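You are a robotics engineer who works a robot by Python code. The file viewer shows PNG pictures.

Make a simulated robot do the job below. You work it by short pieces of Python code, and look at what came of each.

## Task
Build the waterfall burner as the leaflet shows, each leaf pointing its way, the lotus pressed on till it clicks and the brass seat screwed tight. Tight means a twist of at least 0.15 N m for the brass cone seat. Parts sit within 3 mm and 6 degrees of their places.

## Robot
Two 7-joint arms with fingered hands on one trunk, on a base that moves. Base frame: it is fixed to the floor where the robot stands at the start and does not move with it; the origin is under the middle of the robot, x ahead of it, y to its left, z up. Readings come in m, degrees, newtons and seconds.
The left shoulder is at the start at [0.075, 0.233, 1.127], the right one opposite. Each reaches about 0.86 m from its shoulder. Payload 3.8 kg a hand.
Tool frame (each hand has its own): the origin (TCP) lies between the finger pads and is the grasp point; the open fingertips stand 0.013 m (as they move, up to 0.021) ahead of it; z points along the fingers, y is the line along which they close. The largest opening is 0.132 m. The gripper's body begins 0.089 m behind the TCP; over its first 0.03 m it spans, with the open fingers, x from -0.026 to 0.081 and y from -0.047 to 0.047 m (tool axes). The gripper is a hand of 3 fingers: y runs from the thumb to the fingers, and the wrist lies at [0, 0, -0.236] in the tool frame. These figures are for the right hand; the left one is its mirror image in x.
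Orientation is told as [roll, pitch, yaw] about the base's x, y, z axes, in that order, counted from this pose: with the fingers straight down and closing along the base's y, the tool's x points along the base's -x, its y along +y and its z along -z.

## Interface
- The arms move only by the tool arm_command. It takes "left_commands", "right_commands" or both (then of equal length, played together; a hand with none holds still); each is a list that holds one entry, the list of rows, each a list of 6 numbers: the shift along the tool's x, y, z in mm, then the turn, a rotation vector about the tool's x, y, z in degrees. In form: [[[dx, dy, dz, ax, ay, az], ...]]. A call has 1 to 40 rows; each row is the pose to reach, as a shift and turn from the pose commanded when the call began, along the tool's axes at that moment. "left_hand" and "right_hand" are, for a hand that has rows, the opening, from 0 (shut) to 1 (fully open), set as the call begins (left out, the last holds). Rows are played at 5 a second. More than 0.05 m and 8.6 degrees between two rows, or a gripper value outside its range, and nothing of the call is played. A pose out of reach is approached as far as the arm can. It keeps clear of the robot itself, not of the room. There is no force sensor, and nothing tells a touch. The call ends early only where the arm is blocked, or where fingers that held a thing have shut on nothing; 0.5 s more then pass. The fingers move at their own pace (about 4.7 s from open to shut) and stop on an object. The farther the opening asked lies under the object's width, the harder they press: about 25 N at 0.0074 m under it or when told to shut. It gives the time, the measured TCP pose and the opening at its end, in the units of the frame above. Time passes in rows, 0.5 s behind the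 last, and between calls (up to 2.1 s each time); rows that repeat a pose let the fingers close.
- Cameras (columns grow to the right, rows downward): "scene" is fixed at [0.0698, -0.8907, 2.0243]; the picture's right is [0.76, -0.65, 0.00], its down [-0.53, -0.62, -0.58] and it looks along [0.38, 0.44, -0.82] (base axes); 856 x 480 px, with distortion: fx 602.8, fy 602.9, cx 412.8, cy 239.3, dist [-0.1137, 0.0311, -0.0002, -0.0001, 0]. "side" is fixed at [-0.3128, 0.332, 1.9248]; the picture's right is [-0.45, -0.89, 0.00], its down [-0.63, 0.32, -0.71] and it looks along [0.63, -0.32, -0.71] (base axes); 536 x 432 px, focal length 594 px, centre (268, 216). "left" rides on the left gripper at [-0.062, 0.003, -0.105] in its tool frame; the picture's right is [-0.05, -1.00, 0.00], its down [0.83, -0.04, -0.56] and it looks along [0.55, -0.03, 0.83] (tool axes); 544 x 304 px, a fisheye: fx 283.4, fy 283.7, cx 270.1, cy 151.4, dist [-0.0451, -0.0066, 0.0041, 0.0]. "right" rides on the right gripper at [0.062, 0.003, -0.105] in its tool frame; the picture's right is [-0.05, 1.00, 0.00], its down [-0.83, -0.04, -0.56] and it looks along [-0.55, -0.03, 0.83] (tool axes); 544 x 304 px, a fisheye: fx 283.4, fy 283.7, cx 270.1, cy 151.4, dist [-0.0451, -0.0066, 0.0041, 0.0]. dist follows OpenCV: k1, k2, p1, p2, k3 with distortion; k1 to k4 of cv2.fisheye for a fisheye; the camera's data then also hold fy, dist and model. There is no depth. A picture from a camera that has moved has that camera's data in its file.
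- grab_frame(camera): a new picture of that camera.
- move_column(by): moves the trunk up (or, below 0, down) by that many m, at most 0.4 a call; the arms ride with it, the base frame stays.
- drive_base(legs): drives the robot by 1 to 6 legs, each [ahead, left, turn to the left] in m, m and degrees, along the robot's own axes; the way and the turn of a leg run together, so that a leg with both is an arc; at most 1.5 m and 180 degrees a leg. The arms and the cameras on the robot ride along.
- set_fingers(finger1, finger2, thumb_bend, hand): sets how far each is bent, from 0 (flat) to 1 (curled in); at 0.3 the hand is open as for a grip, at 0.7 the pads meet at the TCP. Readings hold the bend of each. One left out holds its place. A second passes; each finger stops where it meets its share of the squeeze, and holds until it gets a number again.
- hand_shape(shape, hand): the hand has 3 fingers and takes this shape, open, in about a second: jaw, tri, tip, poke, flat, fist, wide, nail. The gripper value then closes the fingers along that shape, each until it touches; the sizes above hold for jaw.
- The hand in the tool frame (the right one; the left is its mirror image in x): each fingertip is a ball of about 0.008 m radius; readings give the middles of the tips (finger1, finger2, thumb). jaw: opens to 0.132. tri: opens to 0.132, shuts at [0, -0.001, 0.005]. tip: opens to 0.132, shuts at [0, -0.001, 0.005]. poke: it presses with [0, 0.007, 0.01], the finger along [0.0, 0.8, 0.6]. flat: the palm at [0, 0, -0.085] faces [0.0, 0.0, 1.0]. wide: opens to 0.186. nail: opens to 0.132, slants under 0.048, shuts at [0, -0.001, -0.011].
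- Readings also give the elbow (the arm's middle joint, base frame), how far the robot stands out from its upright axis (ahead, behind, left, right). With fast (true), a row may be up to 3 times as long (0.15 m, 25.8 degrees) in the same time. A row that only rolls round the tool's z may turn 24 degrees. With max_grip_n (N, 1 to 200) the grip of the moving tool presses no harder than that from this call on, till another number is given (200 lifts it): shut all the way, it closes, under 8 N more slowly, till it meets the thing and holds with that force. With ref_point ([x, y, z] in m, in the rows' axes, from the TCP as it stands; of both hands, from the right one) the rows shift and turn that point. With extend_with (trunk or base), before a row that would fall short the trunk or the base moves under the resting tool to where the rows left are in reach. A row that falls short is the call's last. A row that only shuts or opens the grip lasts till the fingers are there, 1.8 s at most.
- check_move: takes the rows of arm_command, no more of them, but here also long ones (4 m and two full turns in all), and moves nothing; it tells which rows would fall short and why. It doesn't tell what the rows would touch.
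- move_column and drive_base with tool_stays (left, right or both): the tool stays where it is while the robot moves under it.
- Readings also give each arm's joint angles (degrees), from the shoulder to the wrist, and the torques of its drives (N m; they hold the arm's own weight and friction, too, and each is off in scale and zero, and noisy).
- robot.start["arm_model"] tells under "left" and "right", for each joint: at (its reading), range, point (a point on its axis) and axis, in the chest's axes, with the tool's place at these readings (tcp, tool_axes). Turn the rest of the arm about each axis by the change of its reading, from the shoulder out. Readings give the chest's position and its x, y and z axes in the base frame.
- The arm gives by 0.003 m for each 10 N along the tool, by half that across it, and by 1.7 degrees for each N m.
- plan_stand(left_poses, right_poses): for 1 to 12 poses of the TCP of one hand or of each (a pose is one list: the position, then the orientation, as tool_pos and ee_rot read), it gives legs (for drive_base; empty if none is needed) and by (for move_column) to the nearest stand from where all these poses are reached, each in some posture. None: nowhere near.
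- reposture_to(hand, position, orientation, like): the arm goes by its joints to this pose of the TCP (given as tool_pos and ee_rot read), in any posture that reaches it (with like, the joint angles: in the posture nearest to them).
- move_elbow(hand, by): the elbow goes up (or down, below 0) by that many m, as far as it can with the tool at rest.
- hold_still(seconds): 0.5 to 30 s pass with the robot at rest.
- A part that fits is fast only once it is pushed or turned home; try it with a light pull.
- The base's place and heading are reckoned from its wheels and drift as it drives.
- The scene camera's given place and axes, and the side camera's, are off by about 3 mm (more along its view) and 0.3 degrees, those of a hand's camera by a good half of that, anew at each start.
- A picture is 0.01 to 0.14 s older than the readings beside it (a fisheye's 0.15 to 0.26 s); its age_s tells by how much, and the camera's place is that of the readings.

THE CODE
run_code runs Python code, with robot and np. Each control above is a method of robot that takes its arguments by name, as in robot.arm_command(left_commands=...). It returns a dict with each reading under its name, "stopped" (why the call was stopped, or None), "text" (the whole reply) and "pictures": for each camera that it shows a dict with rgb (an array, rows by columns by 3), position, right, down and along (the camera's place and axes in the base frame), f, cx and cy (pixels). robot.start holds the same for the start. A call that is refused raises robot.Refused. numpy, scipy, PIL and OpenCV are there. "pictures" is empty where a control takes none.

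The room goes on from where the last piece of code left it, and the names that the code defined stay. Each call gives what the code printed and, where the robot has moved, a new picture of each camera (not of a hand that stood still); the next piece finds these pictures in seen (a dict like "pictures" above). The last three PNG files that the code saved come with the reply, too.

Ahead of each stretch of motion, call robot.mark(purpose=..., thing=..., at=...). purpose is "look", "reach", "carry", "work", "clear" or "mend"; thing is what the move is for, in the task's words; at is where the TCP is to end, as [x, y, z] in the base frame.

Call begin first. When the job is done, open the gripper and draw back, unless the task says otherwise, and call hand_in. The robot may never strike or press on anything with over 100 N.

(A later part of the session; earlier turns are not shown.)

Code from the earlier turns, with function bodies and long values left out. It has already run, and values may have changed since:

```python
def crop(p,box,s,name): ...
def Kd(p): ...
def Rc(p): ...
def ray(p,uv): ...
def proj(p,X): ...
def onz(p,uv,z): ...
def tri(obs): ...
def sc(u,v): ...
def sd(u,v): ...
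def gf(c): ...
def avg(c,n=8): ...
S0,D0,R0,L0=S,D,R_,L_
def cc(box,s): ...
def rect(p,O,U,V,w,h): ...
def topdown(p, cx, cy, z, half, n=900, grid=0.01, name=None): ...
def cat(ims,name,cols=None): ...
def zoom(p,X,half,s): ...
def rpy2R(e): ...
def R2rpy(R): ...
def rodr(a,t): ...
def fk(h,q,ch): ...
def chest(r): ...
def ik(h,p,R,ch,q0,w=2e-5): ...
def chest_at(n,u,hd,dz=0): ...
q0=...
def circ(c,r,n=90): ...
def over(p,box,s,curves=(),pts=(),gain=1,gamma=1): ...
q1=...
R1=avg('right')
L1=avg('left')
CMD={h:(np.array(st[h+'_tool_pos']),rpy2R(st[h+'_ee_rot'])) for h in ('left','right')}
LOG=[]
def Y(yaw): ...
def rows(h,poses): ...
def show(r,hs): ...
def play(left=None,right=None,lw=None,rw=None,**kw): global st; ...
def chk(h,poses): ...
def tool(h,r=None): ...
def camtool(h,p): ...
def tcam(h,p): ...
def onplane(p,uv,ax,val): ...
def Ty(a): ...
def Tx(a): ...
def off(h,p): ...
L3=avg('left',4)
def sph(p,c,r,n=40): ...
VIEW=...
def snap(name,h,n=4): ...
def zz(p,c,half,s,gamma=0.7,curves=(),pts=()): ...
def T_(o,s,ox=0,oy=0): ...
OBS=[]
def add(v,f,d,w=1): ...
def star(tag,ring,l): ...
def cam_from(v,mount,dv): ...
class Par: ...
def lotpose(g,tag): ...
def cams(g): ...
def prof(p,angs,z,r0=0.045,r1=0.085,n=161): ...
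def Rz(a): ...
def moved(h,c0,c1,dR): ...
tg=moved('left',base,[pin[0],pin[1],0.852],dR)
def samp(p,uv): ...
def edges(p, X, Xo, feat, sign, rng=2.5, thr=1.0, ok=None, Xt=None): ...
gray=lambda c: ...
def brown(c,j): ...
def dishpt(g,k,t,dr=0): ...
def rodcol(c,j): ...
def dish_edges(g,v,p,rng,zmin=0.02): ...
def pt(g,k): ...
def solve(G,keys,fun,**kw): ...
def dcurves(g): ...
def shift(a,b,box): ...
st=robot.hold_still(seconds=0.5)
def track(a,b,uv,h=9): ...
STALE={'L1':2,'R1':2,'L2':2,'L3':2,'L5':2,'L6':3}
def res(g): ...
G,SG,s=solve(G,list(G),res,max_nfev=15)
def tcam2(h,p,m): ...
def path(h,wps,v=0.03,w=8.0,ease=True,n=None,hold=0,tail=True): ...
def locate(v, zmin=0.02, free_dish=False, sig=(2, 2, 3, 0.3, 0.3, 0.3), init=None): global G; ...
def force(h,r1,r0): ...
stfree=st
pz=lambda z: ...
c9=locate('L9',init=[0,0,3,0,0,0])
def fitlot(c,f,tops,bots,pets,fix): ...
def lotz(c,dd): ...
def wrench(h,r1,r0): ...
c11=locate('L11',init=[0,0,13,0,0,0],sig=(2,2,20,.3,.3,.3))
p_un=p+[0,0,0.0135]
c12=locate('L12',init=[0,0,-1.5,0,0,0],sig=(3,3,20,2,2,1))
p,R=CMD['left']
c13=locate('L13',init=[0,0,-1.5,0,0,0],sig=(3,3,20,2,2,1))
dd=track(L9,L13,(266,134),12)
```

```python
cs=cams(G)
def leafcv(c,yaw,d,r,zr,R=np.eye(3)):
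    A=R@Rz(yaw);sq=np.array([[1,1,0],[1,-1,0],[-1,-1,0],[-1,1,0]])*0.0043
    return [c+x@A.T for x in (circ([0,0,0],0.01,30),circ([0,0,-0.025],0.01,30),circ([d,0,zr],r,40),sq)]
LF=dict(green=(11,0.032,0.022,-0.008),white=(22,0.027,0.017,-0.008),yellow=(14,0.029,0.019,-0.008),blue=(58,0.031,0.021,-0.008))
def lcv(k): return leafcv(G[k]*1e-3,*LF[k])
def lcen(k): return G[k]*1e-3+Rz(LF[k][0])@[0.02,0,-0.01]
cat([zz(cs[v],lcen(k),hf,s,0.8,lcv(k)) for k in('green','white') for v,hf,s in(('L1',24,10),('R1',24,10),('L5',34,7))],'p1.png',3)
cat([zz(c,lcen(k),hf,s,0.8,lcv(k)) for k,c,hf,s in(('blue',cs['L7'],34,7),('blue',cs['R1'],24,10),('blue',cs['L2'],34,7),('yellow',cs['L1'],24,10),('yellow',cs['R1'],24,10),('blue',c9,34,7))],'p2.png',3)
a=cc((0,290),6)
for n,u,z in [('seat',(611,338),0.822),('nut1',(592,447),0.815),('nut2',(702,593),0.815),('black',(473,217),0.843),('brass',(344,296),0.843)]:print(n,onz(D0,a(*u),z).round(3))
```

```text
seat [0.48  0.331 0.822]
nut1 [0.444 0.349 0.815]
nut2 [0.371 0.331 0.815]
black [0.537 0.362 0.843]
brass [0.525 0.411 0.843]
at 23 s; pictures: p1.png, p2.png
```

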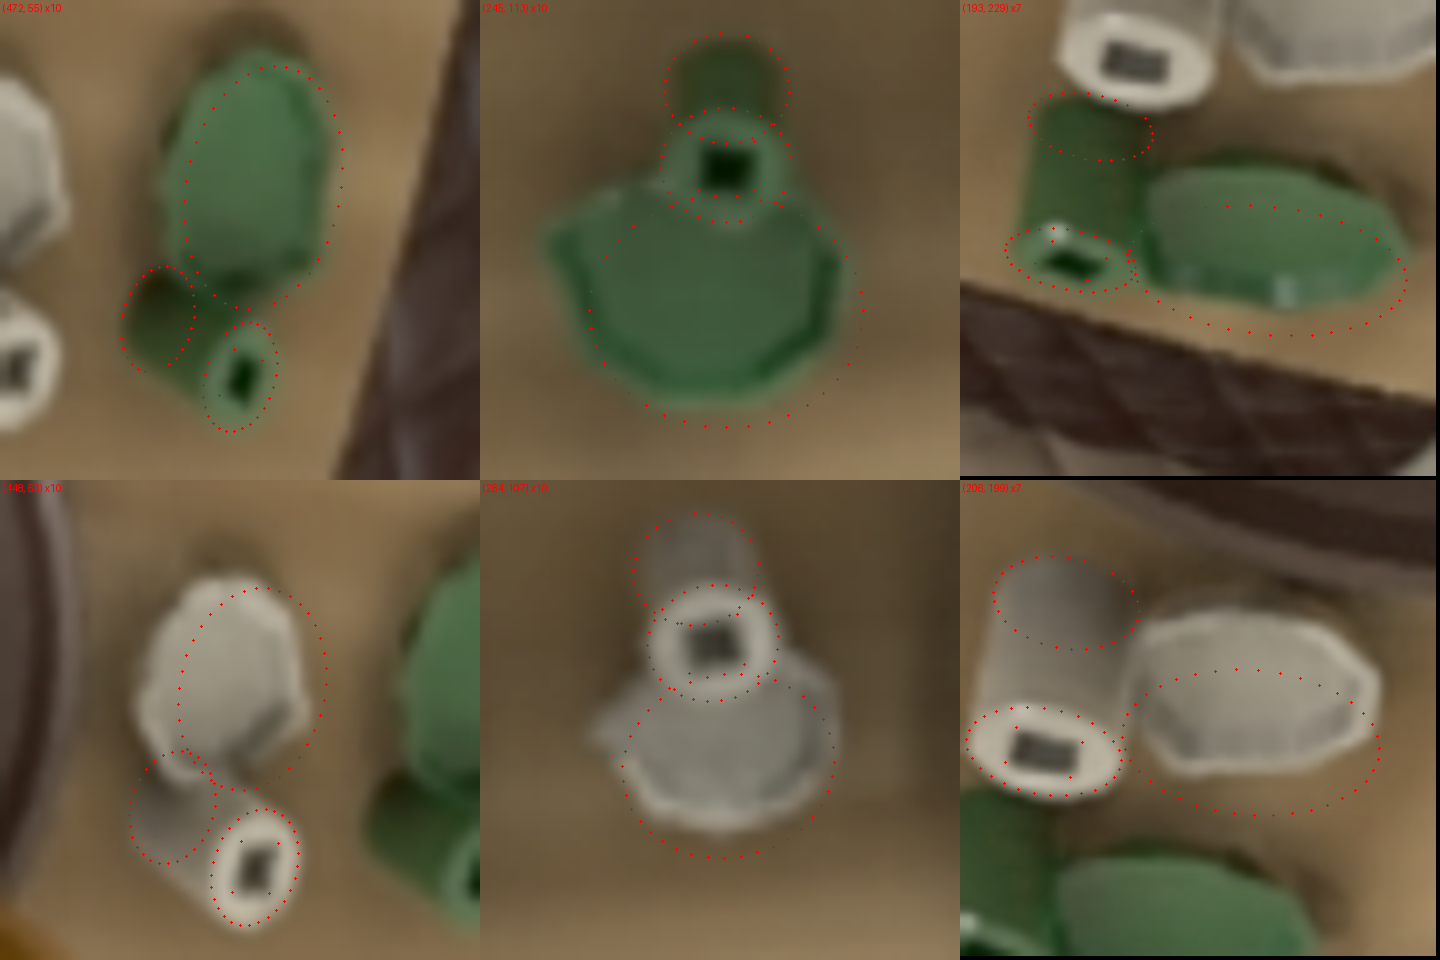

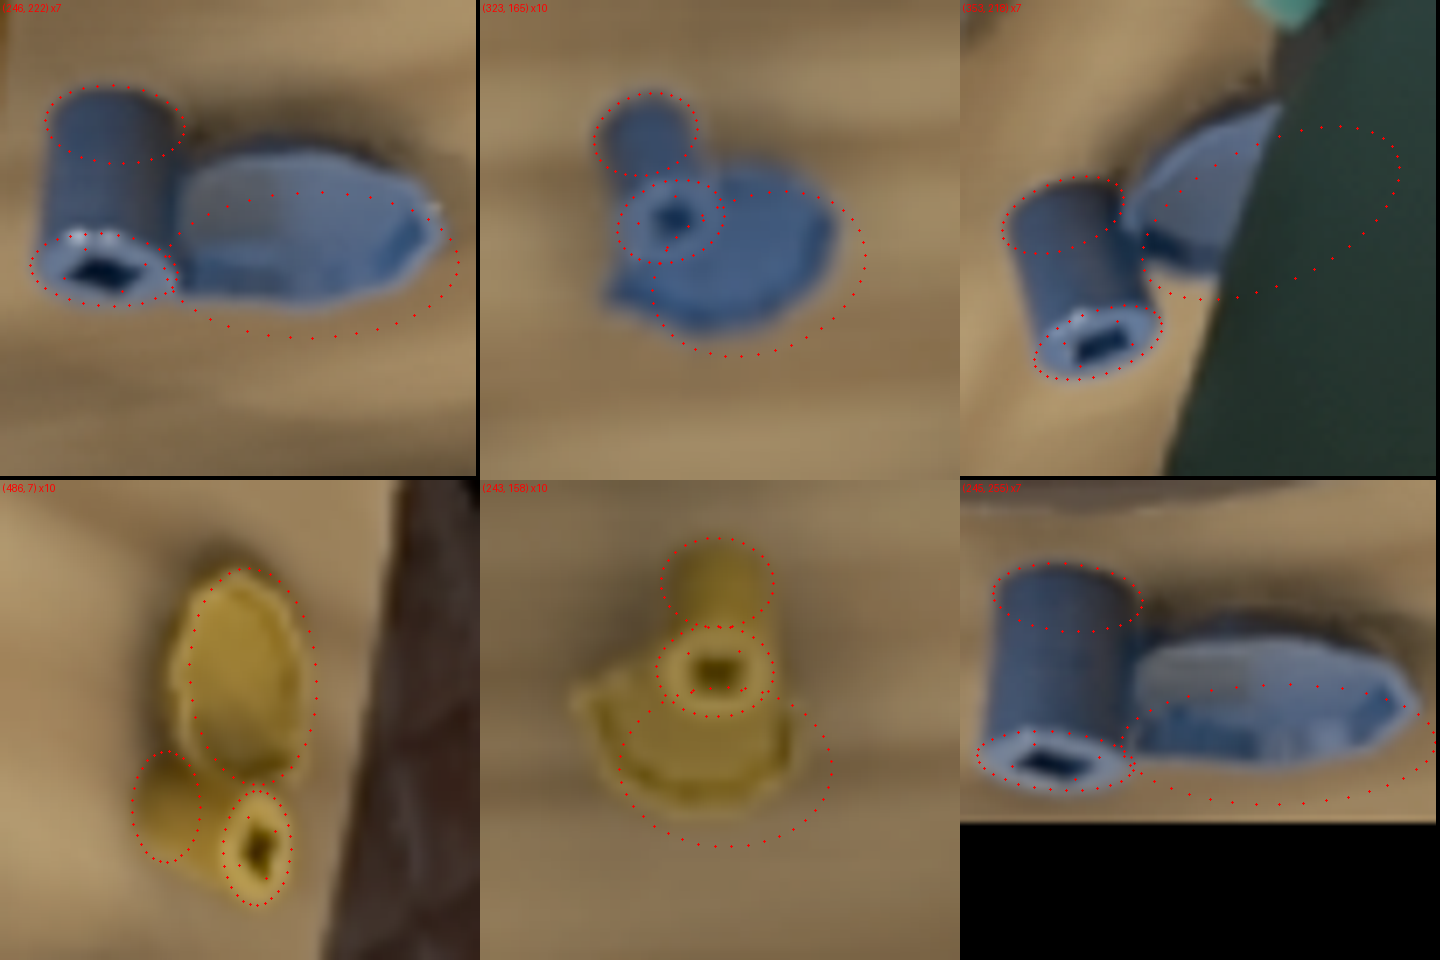

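```python
rod=G['dish'][:2]*1e-3
def at(xy,z): return np.array([xy[0],xy[1],z])
lf={k:G[k]*1e-3 for k in LF}
seq=[(at(lf['green'],0.88),Y(100)),(at(lf['green'],0.829),Y(100)),(at(lf['green'],0.95),Y(80)),(at(rod,1.0),Y(18)),(at(rod,0.865),Y(18)),(at(rod,0.98),Y(18)),(at(lf['blue'],0.9),Y(76)),(at(lf['blue'],0.829),Y(76)),(at(rod,1.0),Y(36)),(at(rod,0.88),Y(36)),(at(lf['yellow'],0.9),Y(29)),(at(lf['yellow'],0.829),Y(29)),(at(rod,1.0),Y(126)),(at(lf['white'],0.829),Y(46)),(at(rod,1.0),Y(130)),(at(rod,0.93),Y(216))]
chk('right',seq)
p,R=CMD['left']
chk('left',[(at(p,0.97),R),(np.array([0.5,-0.1,0.97]),Y(170)),(np.array([0.479,0.331,0.9]),Y(180)),(np.array([0.479,0.331,0.82]),Y(180))])
ch=chest(st);q=np.array([100,75,-66,110,-78,90,40.])
for a,b in seq:
    q,e=ik('right',a,b,ch,q);print(q.round(),round(e,4))
```

```text
right hand would fall short: row 4, 5, 6, 7, 8, 9, 10, 16 (row 4: the arm would meet the other arm; short by 0.062 m and 21.0 degrees; the last pose is in reach with the trunk moved by -0.15 m; with extend_with the robot looks for a place from which the rows are in reach)
right fingertips at the last pose, as now bent (base frame): [[0.655, -0.489, 0.925], [0.636, -0.503, 0.925], [0.558, -0.375, 0.926]]
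every row is in reach
left fingertips at the last pose, as now bent (base frame): [[0.466, 0.317, 0.816], [0.49, 0.317, 0.815], [0.478, 0.351, 0.817]]
[ 89. 100. -72. 121. -83.  77.  47.] 0.0
[ 84.  97. -75. 120. -89.  71.  48.] 0.0
[ 96. 102. -67. 119. -76.  86.  65.] 0.0
[116.  76. -72. 121. -71.  92. 158.] 0.0
[102.  73. -80. 125. -89.  80. 161.] 0.0
[114.  76. -72. 122. -73.  91. 158.] 0.0
[104.  69. -77.  96. -83.  85.  78.] 0.0
[ 98.  67. -80.  95. -89.  78.  78.] 0.0
[118.  77. -75. 121. -70.  91. 139.] 0.0
[106.  74. -82. 125. -86.  79. 143.] 0.0
[102.  88. -82.  99. -80.  81. 108.] 0.0
[ 95.  85. -85.  98. -84.  72. 109.] 0.0
[114.  76. -69. 121. -71.  94.  50.] 0.0
[ 92.  91. -81. 125. -91.  72. 114.] 0.0
[112.  75. -66. 121. -72.  95.  47.] 0.0
[102.  74. -67. 124. -81.  90. -38.] 0.0
at 23 s; pictures: scene, side
```

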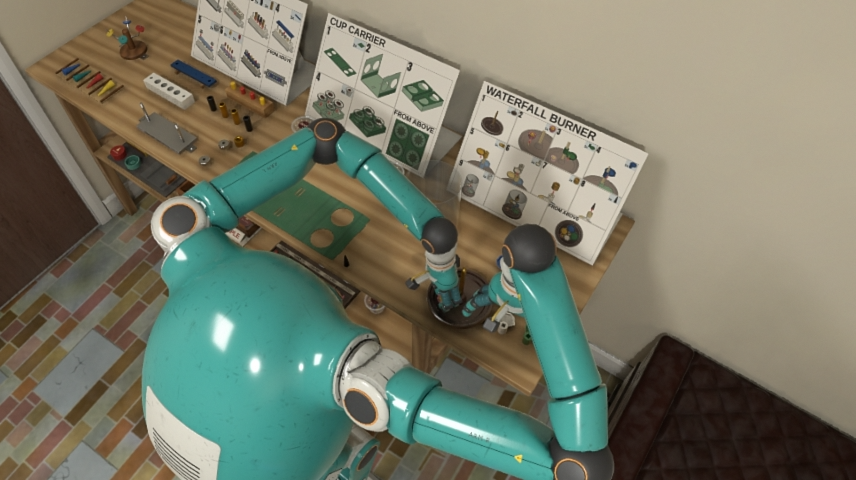

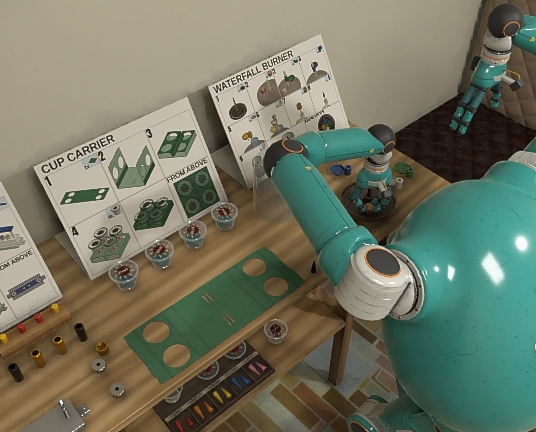

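```python
p,R=CMD['left']
robot.mark(purpose='clear',thing='lotus',at=at(p,0.875).tolist())
pp=[(p-[0,0,0.003],R),(p-[0,0,0.0035],R),(p-[0,0,0.0034],R),(p-[0,0,0.003],R)]+[(at(p,z),R) for z in (0.835,0.843,0.855,0.867,0.8745,0.875)]
play(left=pp,lw=0.038);
snap('L14','left');c14=locate('L14');
over(c14,(110,10,410,304),4,dcurves(G),pts=[at(G['pin']*1e-3,0.8342),at(G['pin']*1e-3,0.8324)],gamma=0.7).save('p1.png')
```

```text
left pos [0.5676, -0.4106, 0.8749] rot [2.2, 3.5, 166.7] err mm [-0.3  2.5 -0.1] w 0.0389 bend [0.59, 0.59, 0.58]
   tips [[-0.0114, 0.0268, 0.0055], [0.0122, 0.0269, 0.0053], [-0.0004, -0.0276, 0.0043]] q [122.9, 17.3, -86.8, 90.7, -83.4, 73.9, 161.0] tq [15.24, 4.68, 6.99, -1.97, 0.01, -0.12, 0.05]
   t 25.1 stopped None chest [0.1865, -0.3493, 1.1122]
["left joints allow a turn about the tool's z of: [330.0, -10.0]"]
L14 off [-0.4  0.8  0.1] [ 0.32 -0.09 -0.05]
L14 dev [ 0.04 -1.47 -1.01  0.09  0.04 -0.09] sd [0.13 0.17 0.18 0.04 0.1  0.28] n 198 med 0.12
at 25 s; pictures: scene, left, side, p1.png
```

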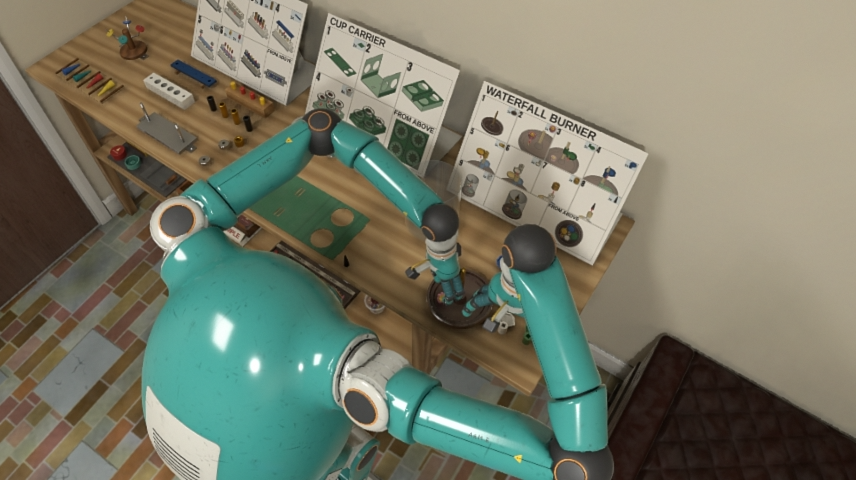

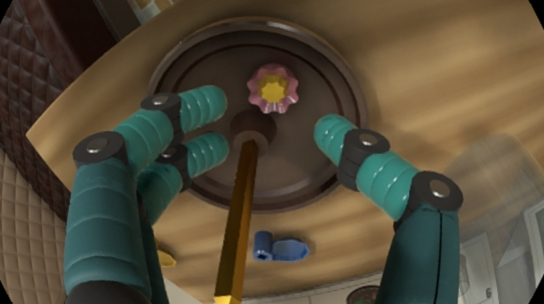

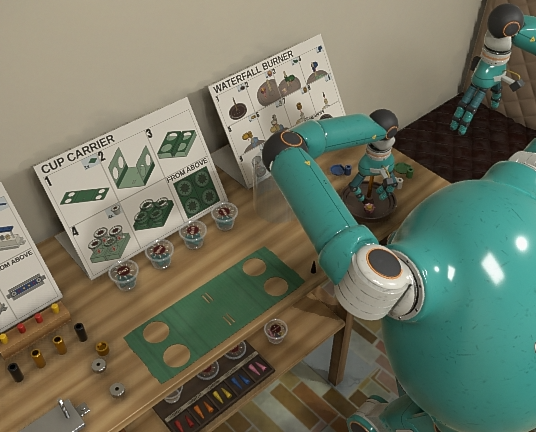

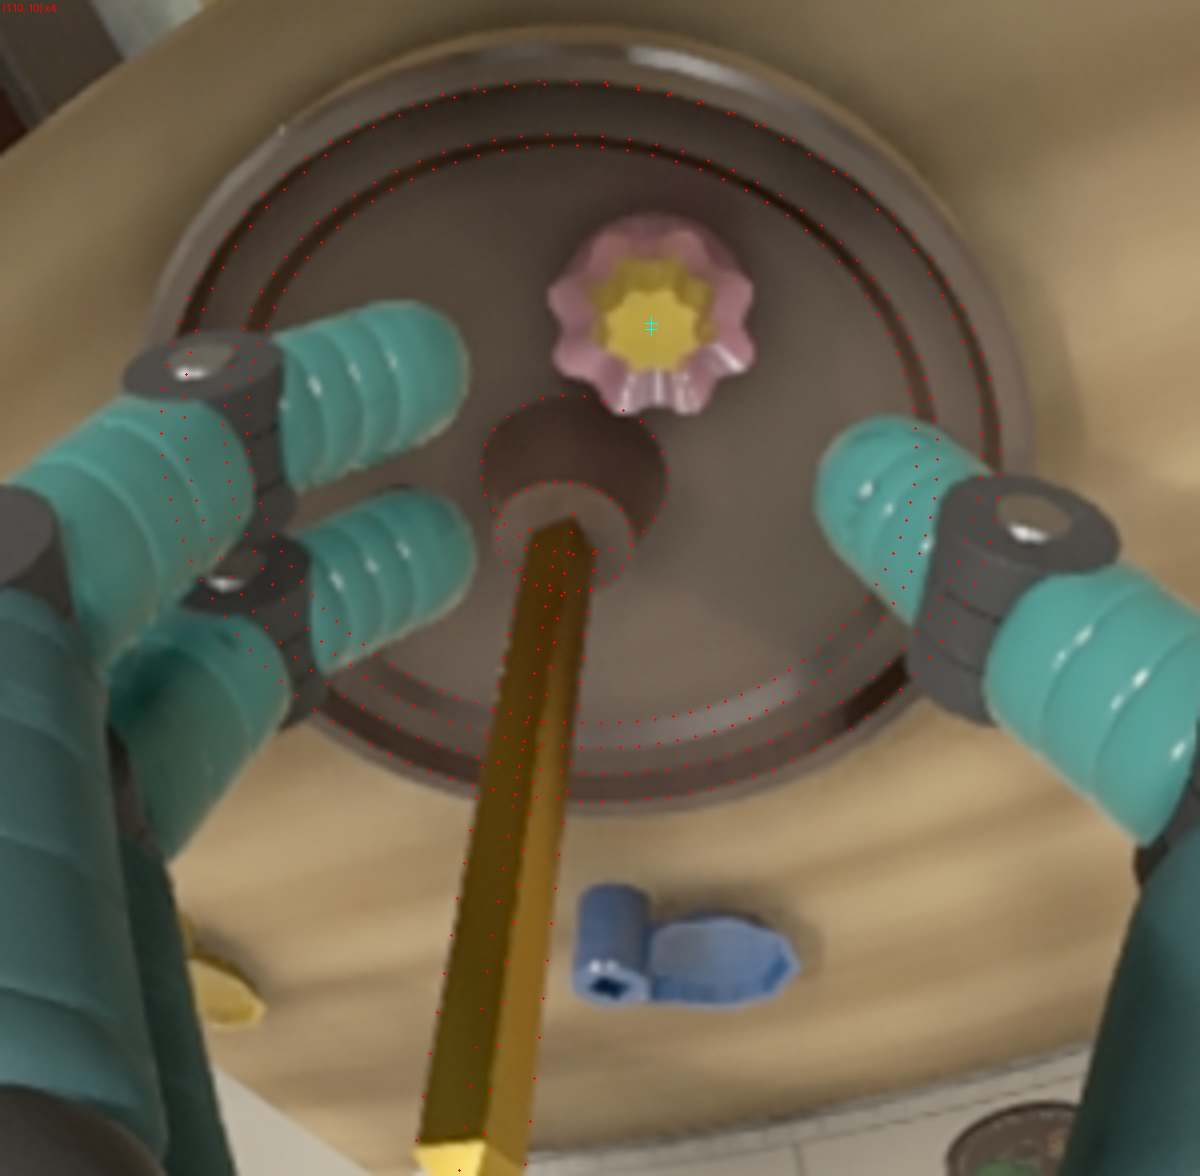

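```python
p,R=CMD['left']
ls=[(np.array([0.53,-0.25,0.93]),Y(170))]+[(np.array([0.479,0.331,0.89]),Y(180))]*(len(seq)-1)
print(robot.check_move(left_commands=[rows('left',ls)],right_commands=[rows('right',seq)])['text'])
```

```text
right hand would fall short: row 7, 8, 9, 16 (row 7: joint 2 at its end (1 is at the shoulder); short by 0.044 m and 17.0 degrees; the last pose is in reach with the trunk moved by -0.2 m; with extend_with the robot looks for a place from which the rows are in reach)
left fingertips at the last pose, as now bent (base frame): [[0.466, 0.306, 0.885], [0.49, 0.306, 0.885], [0.478, 0.361, 0.886]]
right fingertips at the last pose, as now bent (base frame): [[0.655, -0.489, 0.925], [0.636, -0.503, 0.925], [0.558, -0.375, 0.926]]
at 25 s; pictures: scene, side
```

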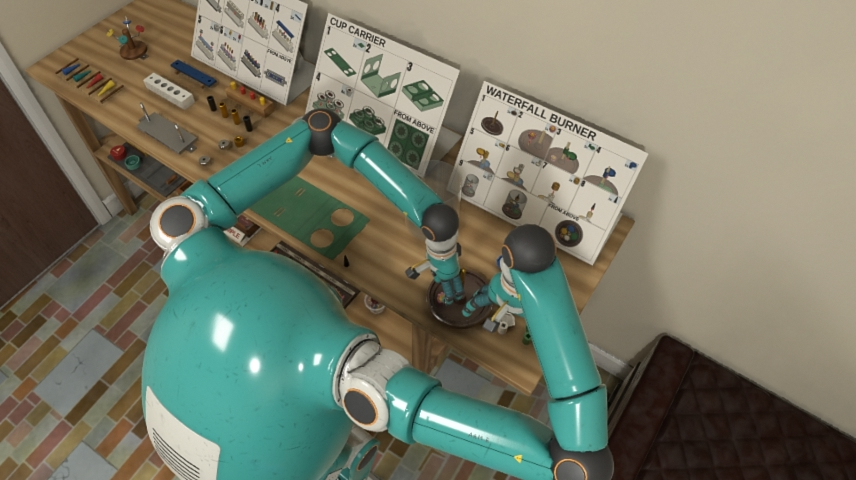

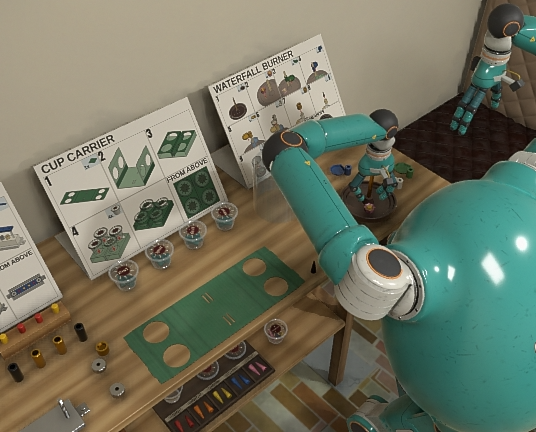

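```python
p,R=CMD['left']
robot.mark(purpose='reach',thing='brass cone seat',at=[0.479,0.333,0.885])
play(left=path('left',[(p+[-0.012,0.022,0.02],R,0.02),([0.52,-0.25,0.93],Y(169)),([0.485,0.2,0.925],Y(178)),([0.479,0.333,0.885],Y(180))],v=0.046),lw=0.04);
snap('L15','left')
ch=chest(st);q0=np.array(st['right_joint angles']);tg=at(lf['green'],0.97)+[-0.005,-0.012,0]
q1,e=ik('right',tg,Y(100),ch,np.array([95,100,-68,120,-76,86,47.]));print(q1.round(),e)
for s in np.linspace(0,1,6):
    a,b,pts=fk('right',q0+s*(q1-q0),ch);print(a.round(3),R2rpy(b).round(),pts[3].round(2))
```

```text
Traceback (most recent call last):
  File "code39", line 4, in <module>
    play(left=path('left',[(p+[-0.012,0.022,0.02],R,0.02),([0.52,-0.25,0.93],Y(169)),([0.485,0.2,0.925],Y(178)),([0.479,0.333,0.885],Y(180))],v=0.046),lw=0.04);
    ~~~~^^^^^^^^^^^^^^^^^^^^^^^^^^^^^^^^^^^^^^^^^^^^^^^^^^^^^^^^^^^^^^^^^^^^^^^^^^^^^^^^^^^^^^^^^^^^^^^^^^^^^^^^^^^^^^^^^^^^^^^^^^^^^^^^^^^^^^^^^^^^^^^^^^^^^^^
  File "code11", line 34, in play
    st=robot.arm_command(**a,**kw)
Refused: row 5 steps farther than a row can; nothing moved
at 25 s; pictures: scene, side
```

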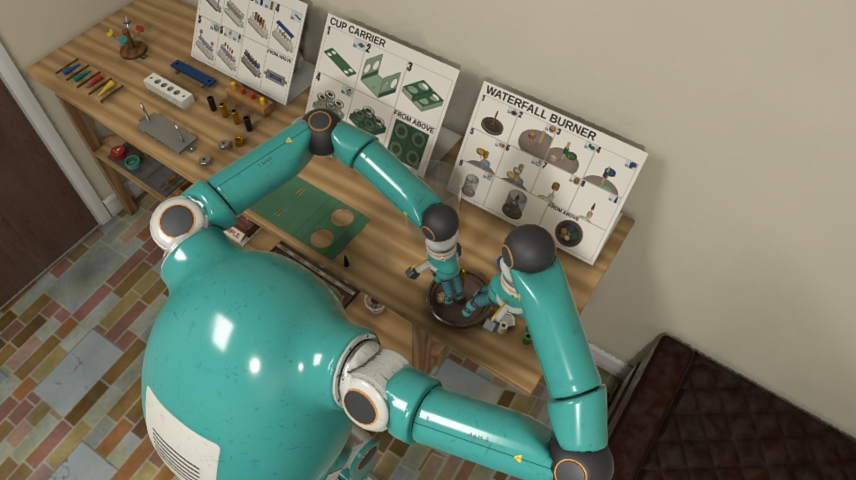

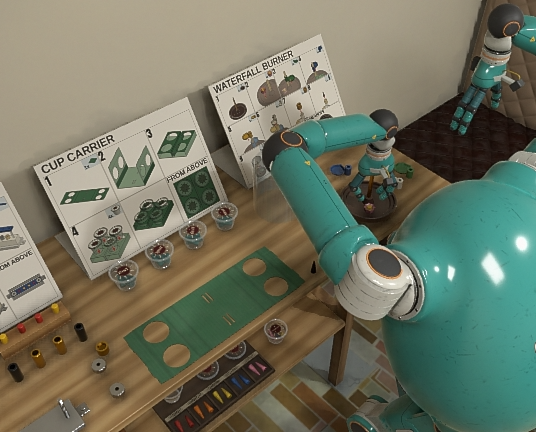

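```python
path0=path
def path(h,wps,**kw):
    o=path0(h,wps,**kw)
    while True:
        ps=np.array([CMD[h][0]]+[a for a,b in o])
        if np.linalg.norm(np.diff(ps,axis=0),axis=1).max()<0.0495: return o
        kw['n']=len(o)-kw.get('hold',0)+(0 if kw.get('tail',True) else 1);o=path0(h,wps,**kw)
robot.mark(purpose='reach',thing='brass cone seat',at=[0.479,0.333,0.885])
play(left=path('left',[(p+[-0.012,0.022,0.02],R,0.02),([0.52,-0.25,0.93],Y(169)),([0.485,0.2,0.925],Y(178)),([0.479,0.333,0.885],Y(180))],v=0.044));
snap('L15','left')
ch=chest(st);q0=np.array(st['right_joint angles']);tg=at(lf['green'],0.97)+[-0.005,-0.012,0]
q1,e=ik('right',tg,Y(100),ch,np.array([95,100,-68,120,-76,86,47.]));print(q1.round(),e)
for s in np.linspace(0,1,6):
    a,b,pts=fk('right',q0+s*(q1-q0),ch);print(a.round(3),R2rpy(b).round(),pts[3].round(2))
```

```text
left pos [0.4782, 0.3346, 0.8851] rot [0.2, -0.2, 179.8] err mm [-0.8  1.6  0.1] w 0.0389 bend [0.59, 0.59, 0.58]
   tips [[-0.0114, 0.0268, 0.0055], [0.0122, 0.0269, 0.0053], [-0.0004, -0.0276, 0.0043]] q [98.0, 96.9, -91.8, 71.0, -70.9, 76.8, 69.1] tq [9.06, 5.84, 5.97, -2.67, -0.1, -0.17, 0.04]
   t 29.8 stopped None chest [0.187, -0.3485, 1.113]
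["left joints allow a turn about the tool's z of: [240.0, -100.0]"]
L15 off [-0.9  1.1  1.5] [-0.06  0.24 -0.16]
[ 97. 105. -66. 119. -73.  89.  43.] 1.0221269046767316e-06
[ 0.5   -0.633  1.097] [-0. -0. 14.] [ 0.38 -0.87  1.19]
[ 0.533 -0.618  1.071] [ 2.  0. 32.] [ 0.4  -0.86  1.19]
[ 0.564 -0.608  1.044] [ 3. -1. 49.] [ 0.42 -0.86  1.19]
[ 0.593 -0.603  1.019] [ 2. -2. 66.] [ 0.43 -0.85  1.19]
[ 0.619 -0.606  0.994] [ 1. -1. 83.] [ 0.44 -0.84  1.2 ]
[ 0.64  -0.618  0.97 ] [ -0.   0. 100.] [ 0.44 -0.84  1.21]
at 30 s; pictures: scene, left, side
```

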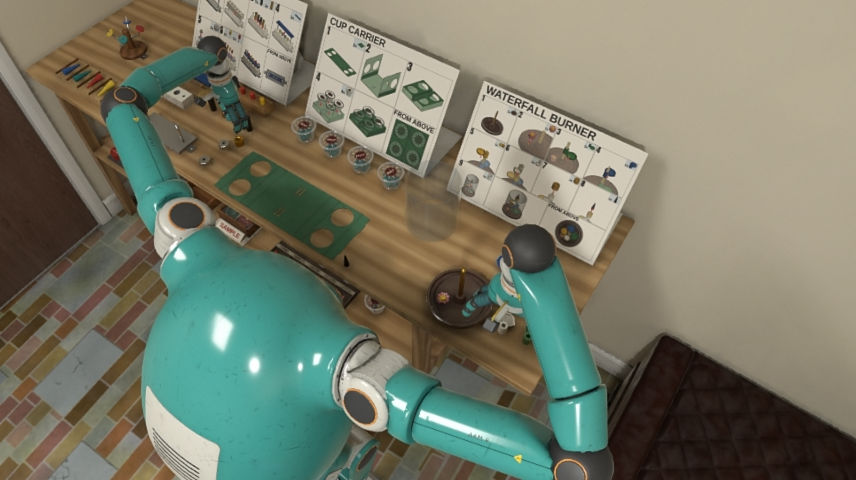

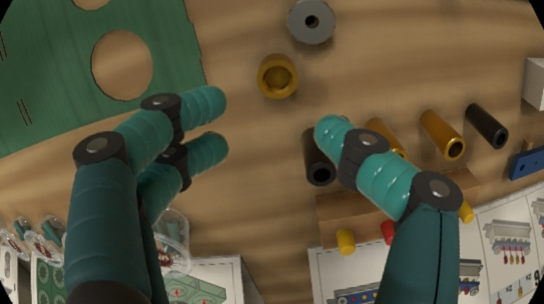

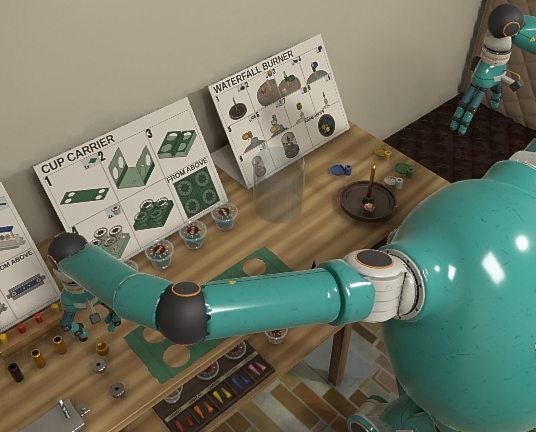

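```python
snap('R3','right')
tg=at(lf['green'],0.96)+[0,0.005,0]
robot.mark(purpose='reach',thing='green leaf',at=tg.tolist())
st=robot.reposture_to(hand='right',position=tg.tolist(),orientation=[0,0,100],like=[97,100,-69,120,-76,86,47])
CMD['right']=(tg,Y(100));show(st,['right','left'])
snap('R4','right')
chk('right',seq)
```

```text
R3 off [-0.3  1.2 -0.6] [ 0.14 -0.05  0.06]
right pos [0.6447, -0.6015, 0.9607] rot [0.1, -0.4, 99.9] err mm [-0.3 -0.2  0.7] w 0.1317 bend [0.3, 0.3, 0.3]
   tips [[0.0124, 0.0741, 0.0053], [-0.0116, 0.0746, 0.0051], [-0.0009, -0.0755, 0.0038]] q [92.6, 101.1, -61.8, 118.7, -74.9, 88.5, 46.0] tq [7.69, 5.08, 6.48, -1.64, -0.05, -0.06, -0.01]
left pos [0.4781, 0.3347, 0.8851] rot [-0.1, -0.2, 179.9] err mm [-0.9  1.7  0.1] w 0.0389 bend [0.59, 0.59, 0.58]
   tips [[-0.0114, 0.0268, 0.0055], [0.0122, 0.0269, 0.0053], [-0.0004, -0.0276, 0.0043]] q [98.2, 97.1, -91.7, 71.3, -71.0, 76.9, 69.3] tq [9.55, 5.9, 6.02, -2.52, -0.03, -0.09, 0.08]
   t 34.2 stopped None chest [0.1866, -0.3491, 1.1131]
R4 off [-0.8  0.5 -0. ] [0.24 0.13 0.05]
every row is in reach
right fingertips at the last pose, as now bent (base frame): [[0.655, -0.488, 0.925], [0.635, -0.502, 0.925], [0.558, -0.375, 0.926]]
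at 34 s; pictures: scene, right, side
```

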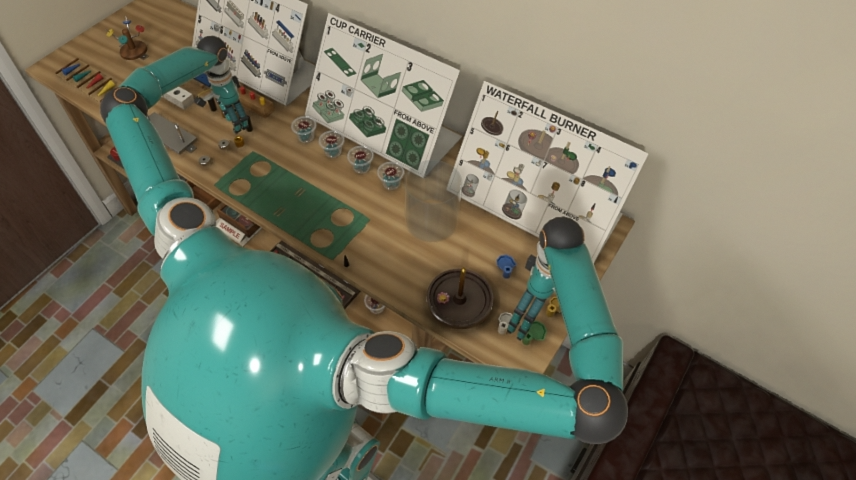

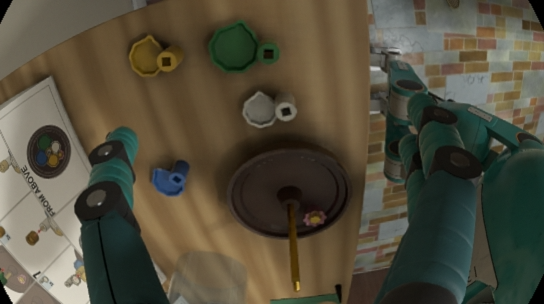

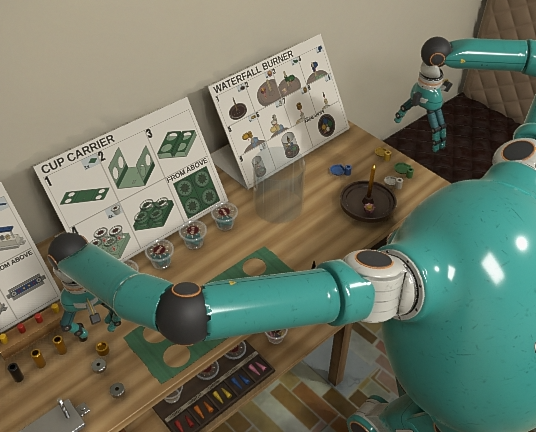

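```python
cR4=locate('R4',sig=(3,3,3,.5,.5,1))
LF=dict(green=(6,0.032,0.022,-0.0155),white=(24,0.027,0.017,-0.0155),yellow=(7,0.029,0.019,-0.0155),blue=(54,0.030,0.020,-0.0155))
cat([zz(cR4,lcen(k),42,8,0.8,lcv(k)) for k in LF],'p1.png',2)
print({k:np.round(proj(cR4,lcen(k))-42) for k in LF})
over(cR4,(215,135,365,304),7,dcurves(G),pts=[at(rod,0.945),at(G['pin']*1e-3,0.8342)],gamma=0.6).save('p2.png')
```

```text
R4 dev [ 2.   -4.18  0.56  0.41  0.29 -0.37] sd [2.53 0.98 0.86 0.22 0.22 0.85] n 108 med 0.15
{'green': array([206.,   9.]), 'white': array([225.,  71.]), 'yellow': array([110.,  18.]), 'blue': array([129., 141.])}
at 34 s; pictures: p1.png, p2.png
```

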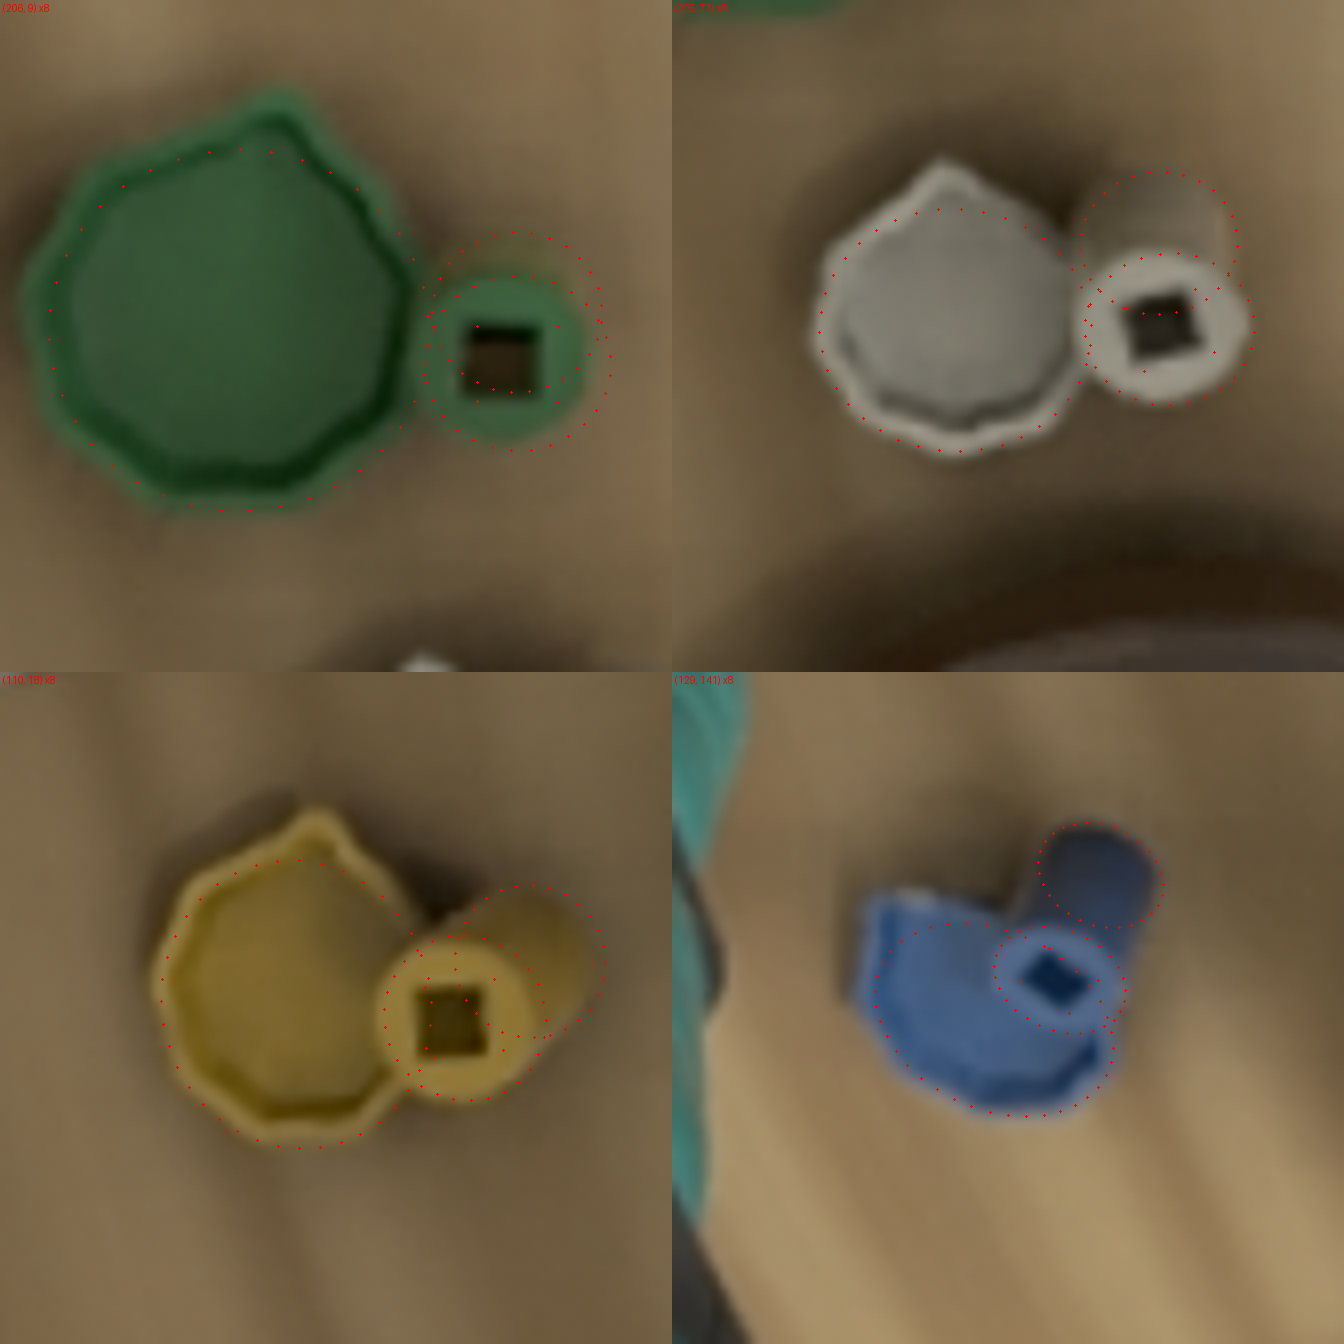

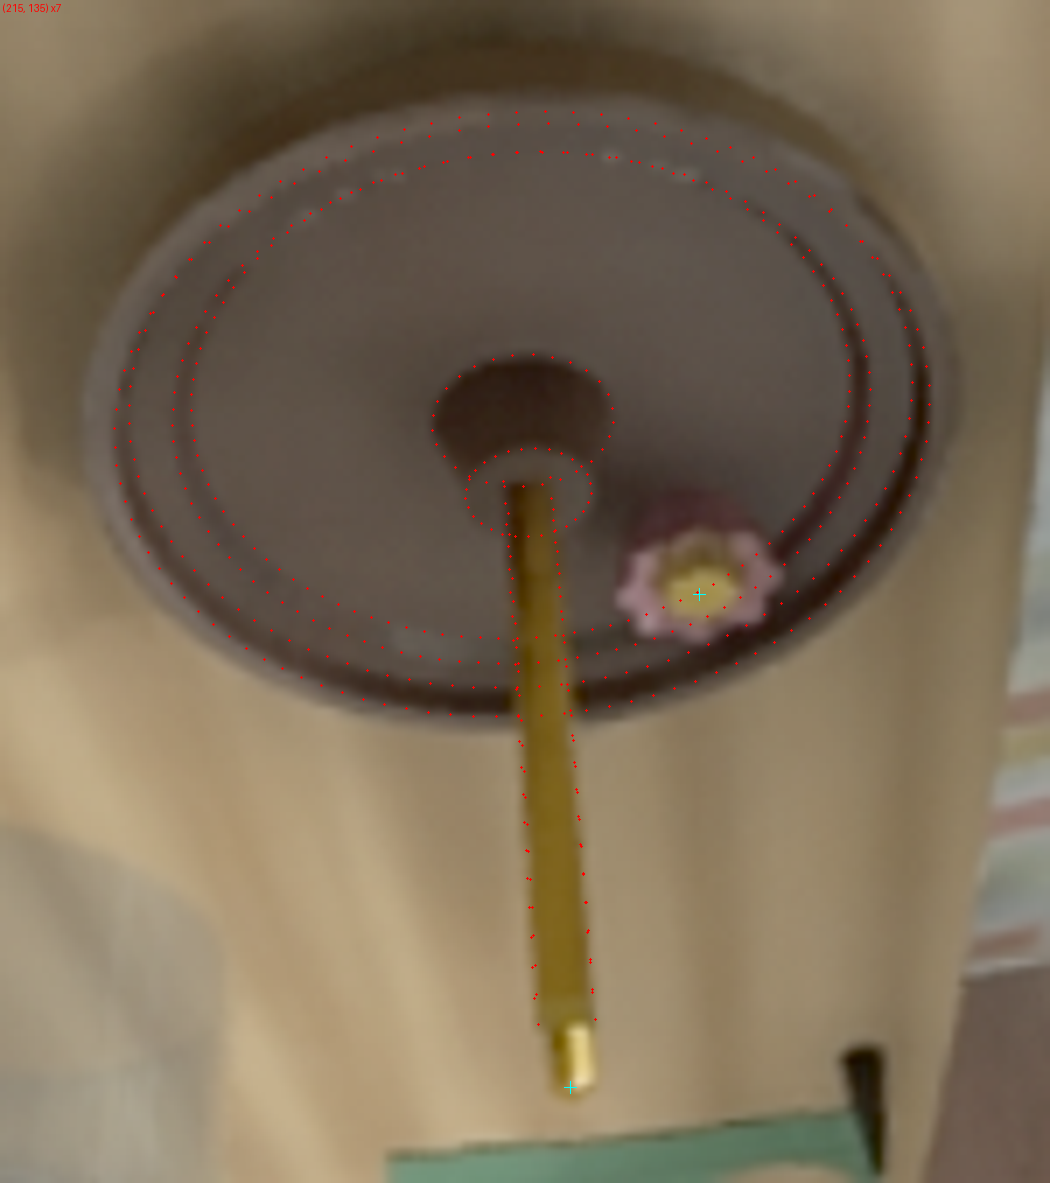

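```python
fg=T_((206,9),8);fw=T_((225,71),8,672);fy=T_((110,18),8,0,672);fb=T_((129,141),8,672,672)
add('R4',fg,dict(green=(501,362)));add('R4',fw,dict(white=(1161,328)));add('R4',fy,dict(yellow=(452,1022)));add('R4',fb,dict(blue=(1056,980)))
for v,k,uv,w in list(OBS):
    if v=='R1' and k in LF: OBS.append(('R3',k,uv+track(R1,R3,uv),w))
vs=sorted({o[0] for o in OBS});G['R3']=G['R1'].copy();STALE['R3']=2
teal=lambda c:(c[...,1]+c[...,2])/2-c[...,0]
def tipedges(h,p,tips,m,rng=5):
    E=[];T=tcam2(h,p,m)
    for c in tips:
        c=np.array(c);X=sph(T,c,0.008,41)[:-1];Xt=sph(T,c,0.008,41)[1:];d=proj(T,X)-proj(T,c);d/=np.linalg.norm(d,axis=1,keepdims=True)
        inw=np.sign(272-proj(T,c)[0]);m_=(d@[inw*0.8,-0.6]>0.55);ix=np.where(m_)[0]
        e=edges(T,X[ix],c+(X[ix]-c)*1.1,teal,-1,rng,1.5,None,Xt[ix])
        if e:E.append((h,p,c,ix[e[0]],e[1],e[2]))
    return E
TE=[]
m0={'left':np.array([1.3,0,2.2,0,0,0]),'right':np.array([3,0.3,-2,0,0,0])}
TE+=tipedges('left',L1,robot.start['left_fingertips'],m0['left'])+tipedges('left',L3,LOG[1][1]['left_fingertips'],m0['left'])+tipedges('left',L14,st['left_fingertips'],m0['left'])+tipedges('right',R3,[[0.012,0.074,0.005],[-0.012,0.074,0.005],[0,-0.075,0.004]],m0['right'])
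res1=res
def res(g):
    o=[res1(g)]
    for h,p,c,ix,uv,n in TE:
        T=tcam2(h,p,g['m'+h]);o.append(np.sum((proj(T,sph(T,c,0.008,41)[ix])-uv)*n,1)/1.5)
    return np.concatenate(o)
G['R4']=np.zeros(6);G,_,_=solve(G,['R3','R4','mright','oright'],res);cs=cams(G);ED=sum([dish_edges(G,v,cs[v],2.5) for v in vs],[]);G,SG,s=solve(G,[k for k in G if k in vs or not k[1:].isdigit()],res,max_nfev=12);cs=cams(G)
for k in ['mleft','mright','oleft','oright','R3','R4','L7','dish','dyaw','pin','lot0']+list(LF):print(k,G[k].round(2))
def sqyaw(c,f,us,z):
    X=np.array([onz(c,f(*u),z) for u in us]);X-=X.mean(0);w=X[:,0]+1j*X[:,1];return (np.degrees(np.angle(-np.sum(w**4)))/4%90).round(1),(np.abs(w).mean()*1414).round(2)
print('green',sqyaw(cs['R4'],fg,[(464,323),(541,324),(538,400),(460,400)],G['green'][2]/1e3))
print('white',sqyaw(cs['R4'],fw,[(1119,306),(1188,288),(1204,349),(1134,368)],G['white'][2]/1e3))
print('yellow',sqyaw(cs['R4'],fy,[(416,989),(486,984),(489,1056),(416,1060)],G['yellow'][2]/1e3))
print('blue',sqyaw(cs['R4'],fb,[(1016,975),(1045,948),(1095,984),(1066,1012)],G['blue'][2]/1e3))
def blob(p,X):
    uv=proj(p,X);x,y=int(uv[0]),int(uv[1]);a=p['rgb'][y-5:y+7,x-5:x+7].astype(float);w=np.clip((a[...,1]-a[...,2])/a[...,1]-0.42,0,None);yy,xx=np.mgrid[y-5:y+7,x-5:x+7];return (w*xx).sum()/w.sum(),(w*yy).sum()/w.sum()
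S=avg('scene');D=avg('side')
print(tri([(p,blob(p,[0.561,-0.3355,0.817])) for p in (S0,D0)]),tri([(p,blob(p,[0.5675,-0.418,0.83])) for p in (S,D)]))
```

```text
mleft [ 1.63 -0.44  2.52  0.   -0.17  0.22]
mright [ 3.03  0.9  -0.7   0.07 -0.16 -0.11]
oleft [ 0.    0.   -0.    0.15 -0.06  0.22]
oright [-0.61 -1.36  0.91 -0.01  0.01 -0.26]
R3 [ 0.52  0.2  -0.39 -0.06 -0.07  0.  ]
R4 [-0.15 -0.24  0.09  0.02  0.03 -0.56]
L7 [ 0.43 -0.1  -0.02  0.05 -0.02  0.1 ]
dish [ 602.04 -435.13  811.91]
dyaw [14.52]
pin [ 567.93 -414.85    9.22]
lot0 [ 562.22 -332.38  817.61  114.69]
green [ 646.   -606.87  825.64]
white [ 623.68 -552.7   825.78]
yellow [ 738.35 -594.33  826.14]
blue [ 736.46 -455.64  825.65]
green (np.float64(4.8), np.float64(8.59))
white (np.float64(21.8), np.float64(8.43))
yellow (np.float64(2.3), np.float64(8.88))
blue (np.float64(49.8), np.float64(8.54))
(array([ 0.5612, -0.3359,  0.817 ]), [[0.5, -1.2], [0.8, 0.8]]) (array([ 0.5667, -0.4184,  0.8284]), [[0.7, -1.4], [0.9, 1.0]])
at 34 s; pictures: none, as the robot has not moved
```

```python
rod=G['dish'][:2]*1e-3;ZF=G['dish'][2]*1e-3
lf={k:G[k]*1e-3 for k in LF};LY=dict(green=4.5,white=22,yellow=3.5,blue=50.5)
OR=G['oright'][:3]*1e-3
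def grasp_pose(k,yaw): return lf[k]-OR-[0,0,0.0055]-Y(yaw)@[0,0.0019,0.0045],Y(yaw)
pg,Rg=grasp_pose('green',100)
robot.mark(purpose='reach',thing='green leaf',at=pg.tolist())
play(right=path('right',[(pg+[0,0,0.03],Rg,0.01),(pg,Rg,0.006)]),rw=0.032);
snap('R5','right')
def nom(v): h=VIEW[v][1];return cam_from(v,G['m'+h],G['o'+h])
def tipcv(h,c):
    p,R=CMD[h];return [sph(c,p+G['o'+h][:3]*1e-3+R@t,0.008) for t in st[h+'_fingertips']]
c=nom('R5');over(c,(120,40,400,304),4,leafcv(lf['green'],4.5,0.033,0.023,-0.0155)+tipcv('right',c),gamma=0.7).save('p1.png')
```

```text
right pos [0.6492, -0.6057, 0.824] rot [0.2, -0.4, 99.8] err mm [ 0.7 -0.5  0.3] w 0.0326 bend [0.61, 0.61, 0.6]
   tips [[0.012, 0.0238, 0.0049], [-0.0115, 0.0251, 0.0052], [0.0007, -0.0255, 0.0039]] q [81.4, 95.6, -72.6, 118.7, -89.2, 70.6, 48.0] tq [8.25, 6.99, 6.2, -0.44, -0.03, -0.02, 0.0]
   t 38.0 stopped None chest [0.1867, -0.3491, 1.1129]
["right joints allow a turn about the tool's z of: [120.0, -220.0]"]
R5 off [ 0.1  0.9 -1.1] [ 0.15  0.2  -0.04]
at 38 s; pictures: scene, right, side, p1.png
```

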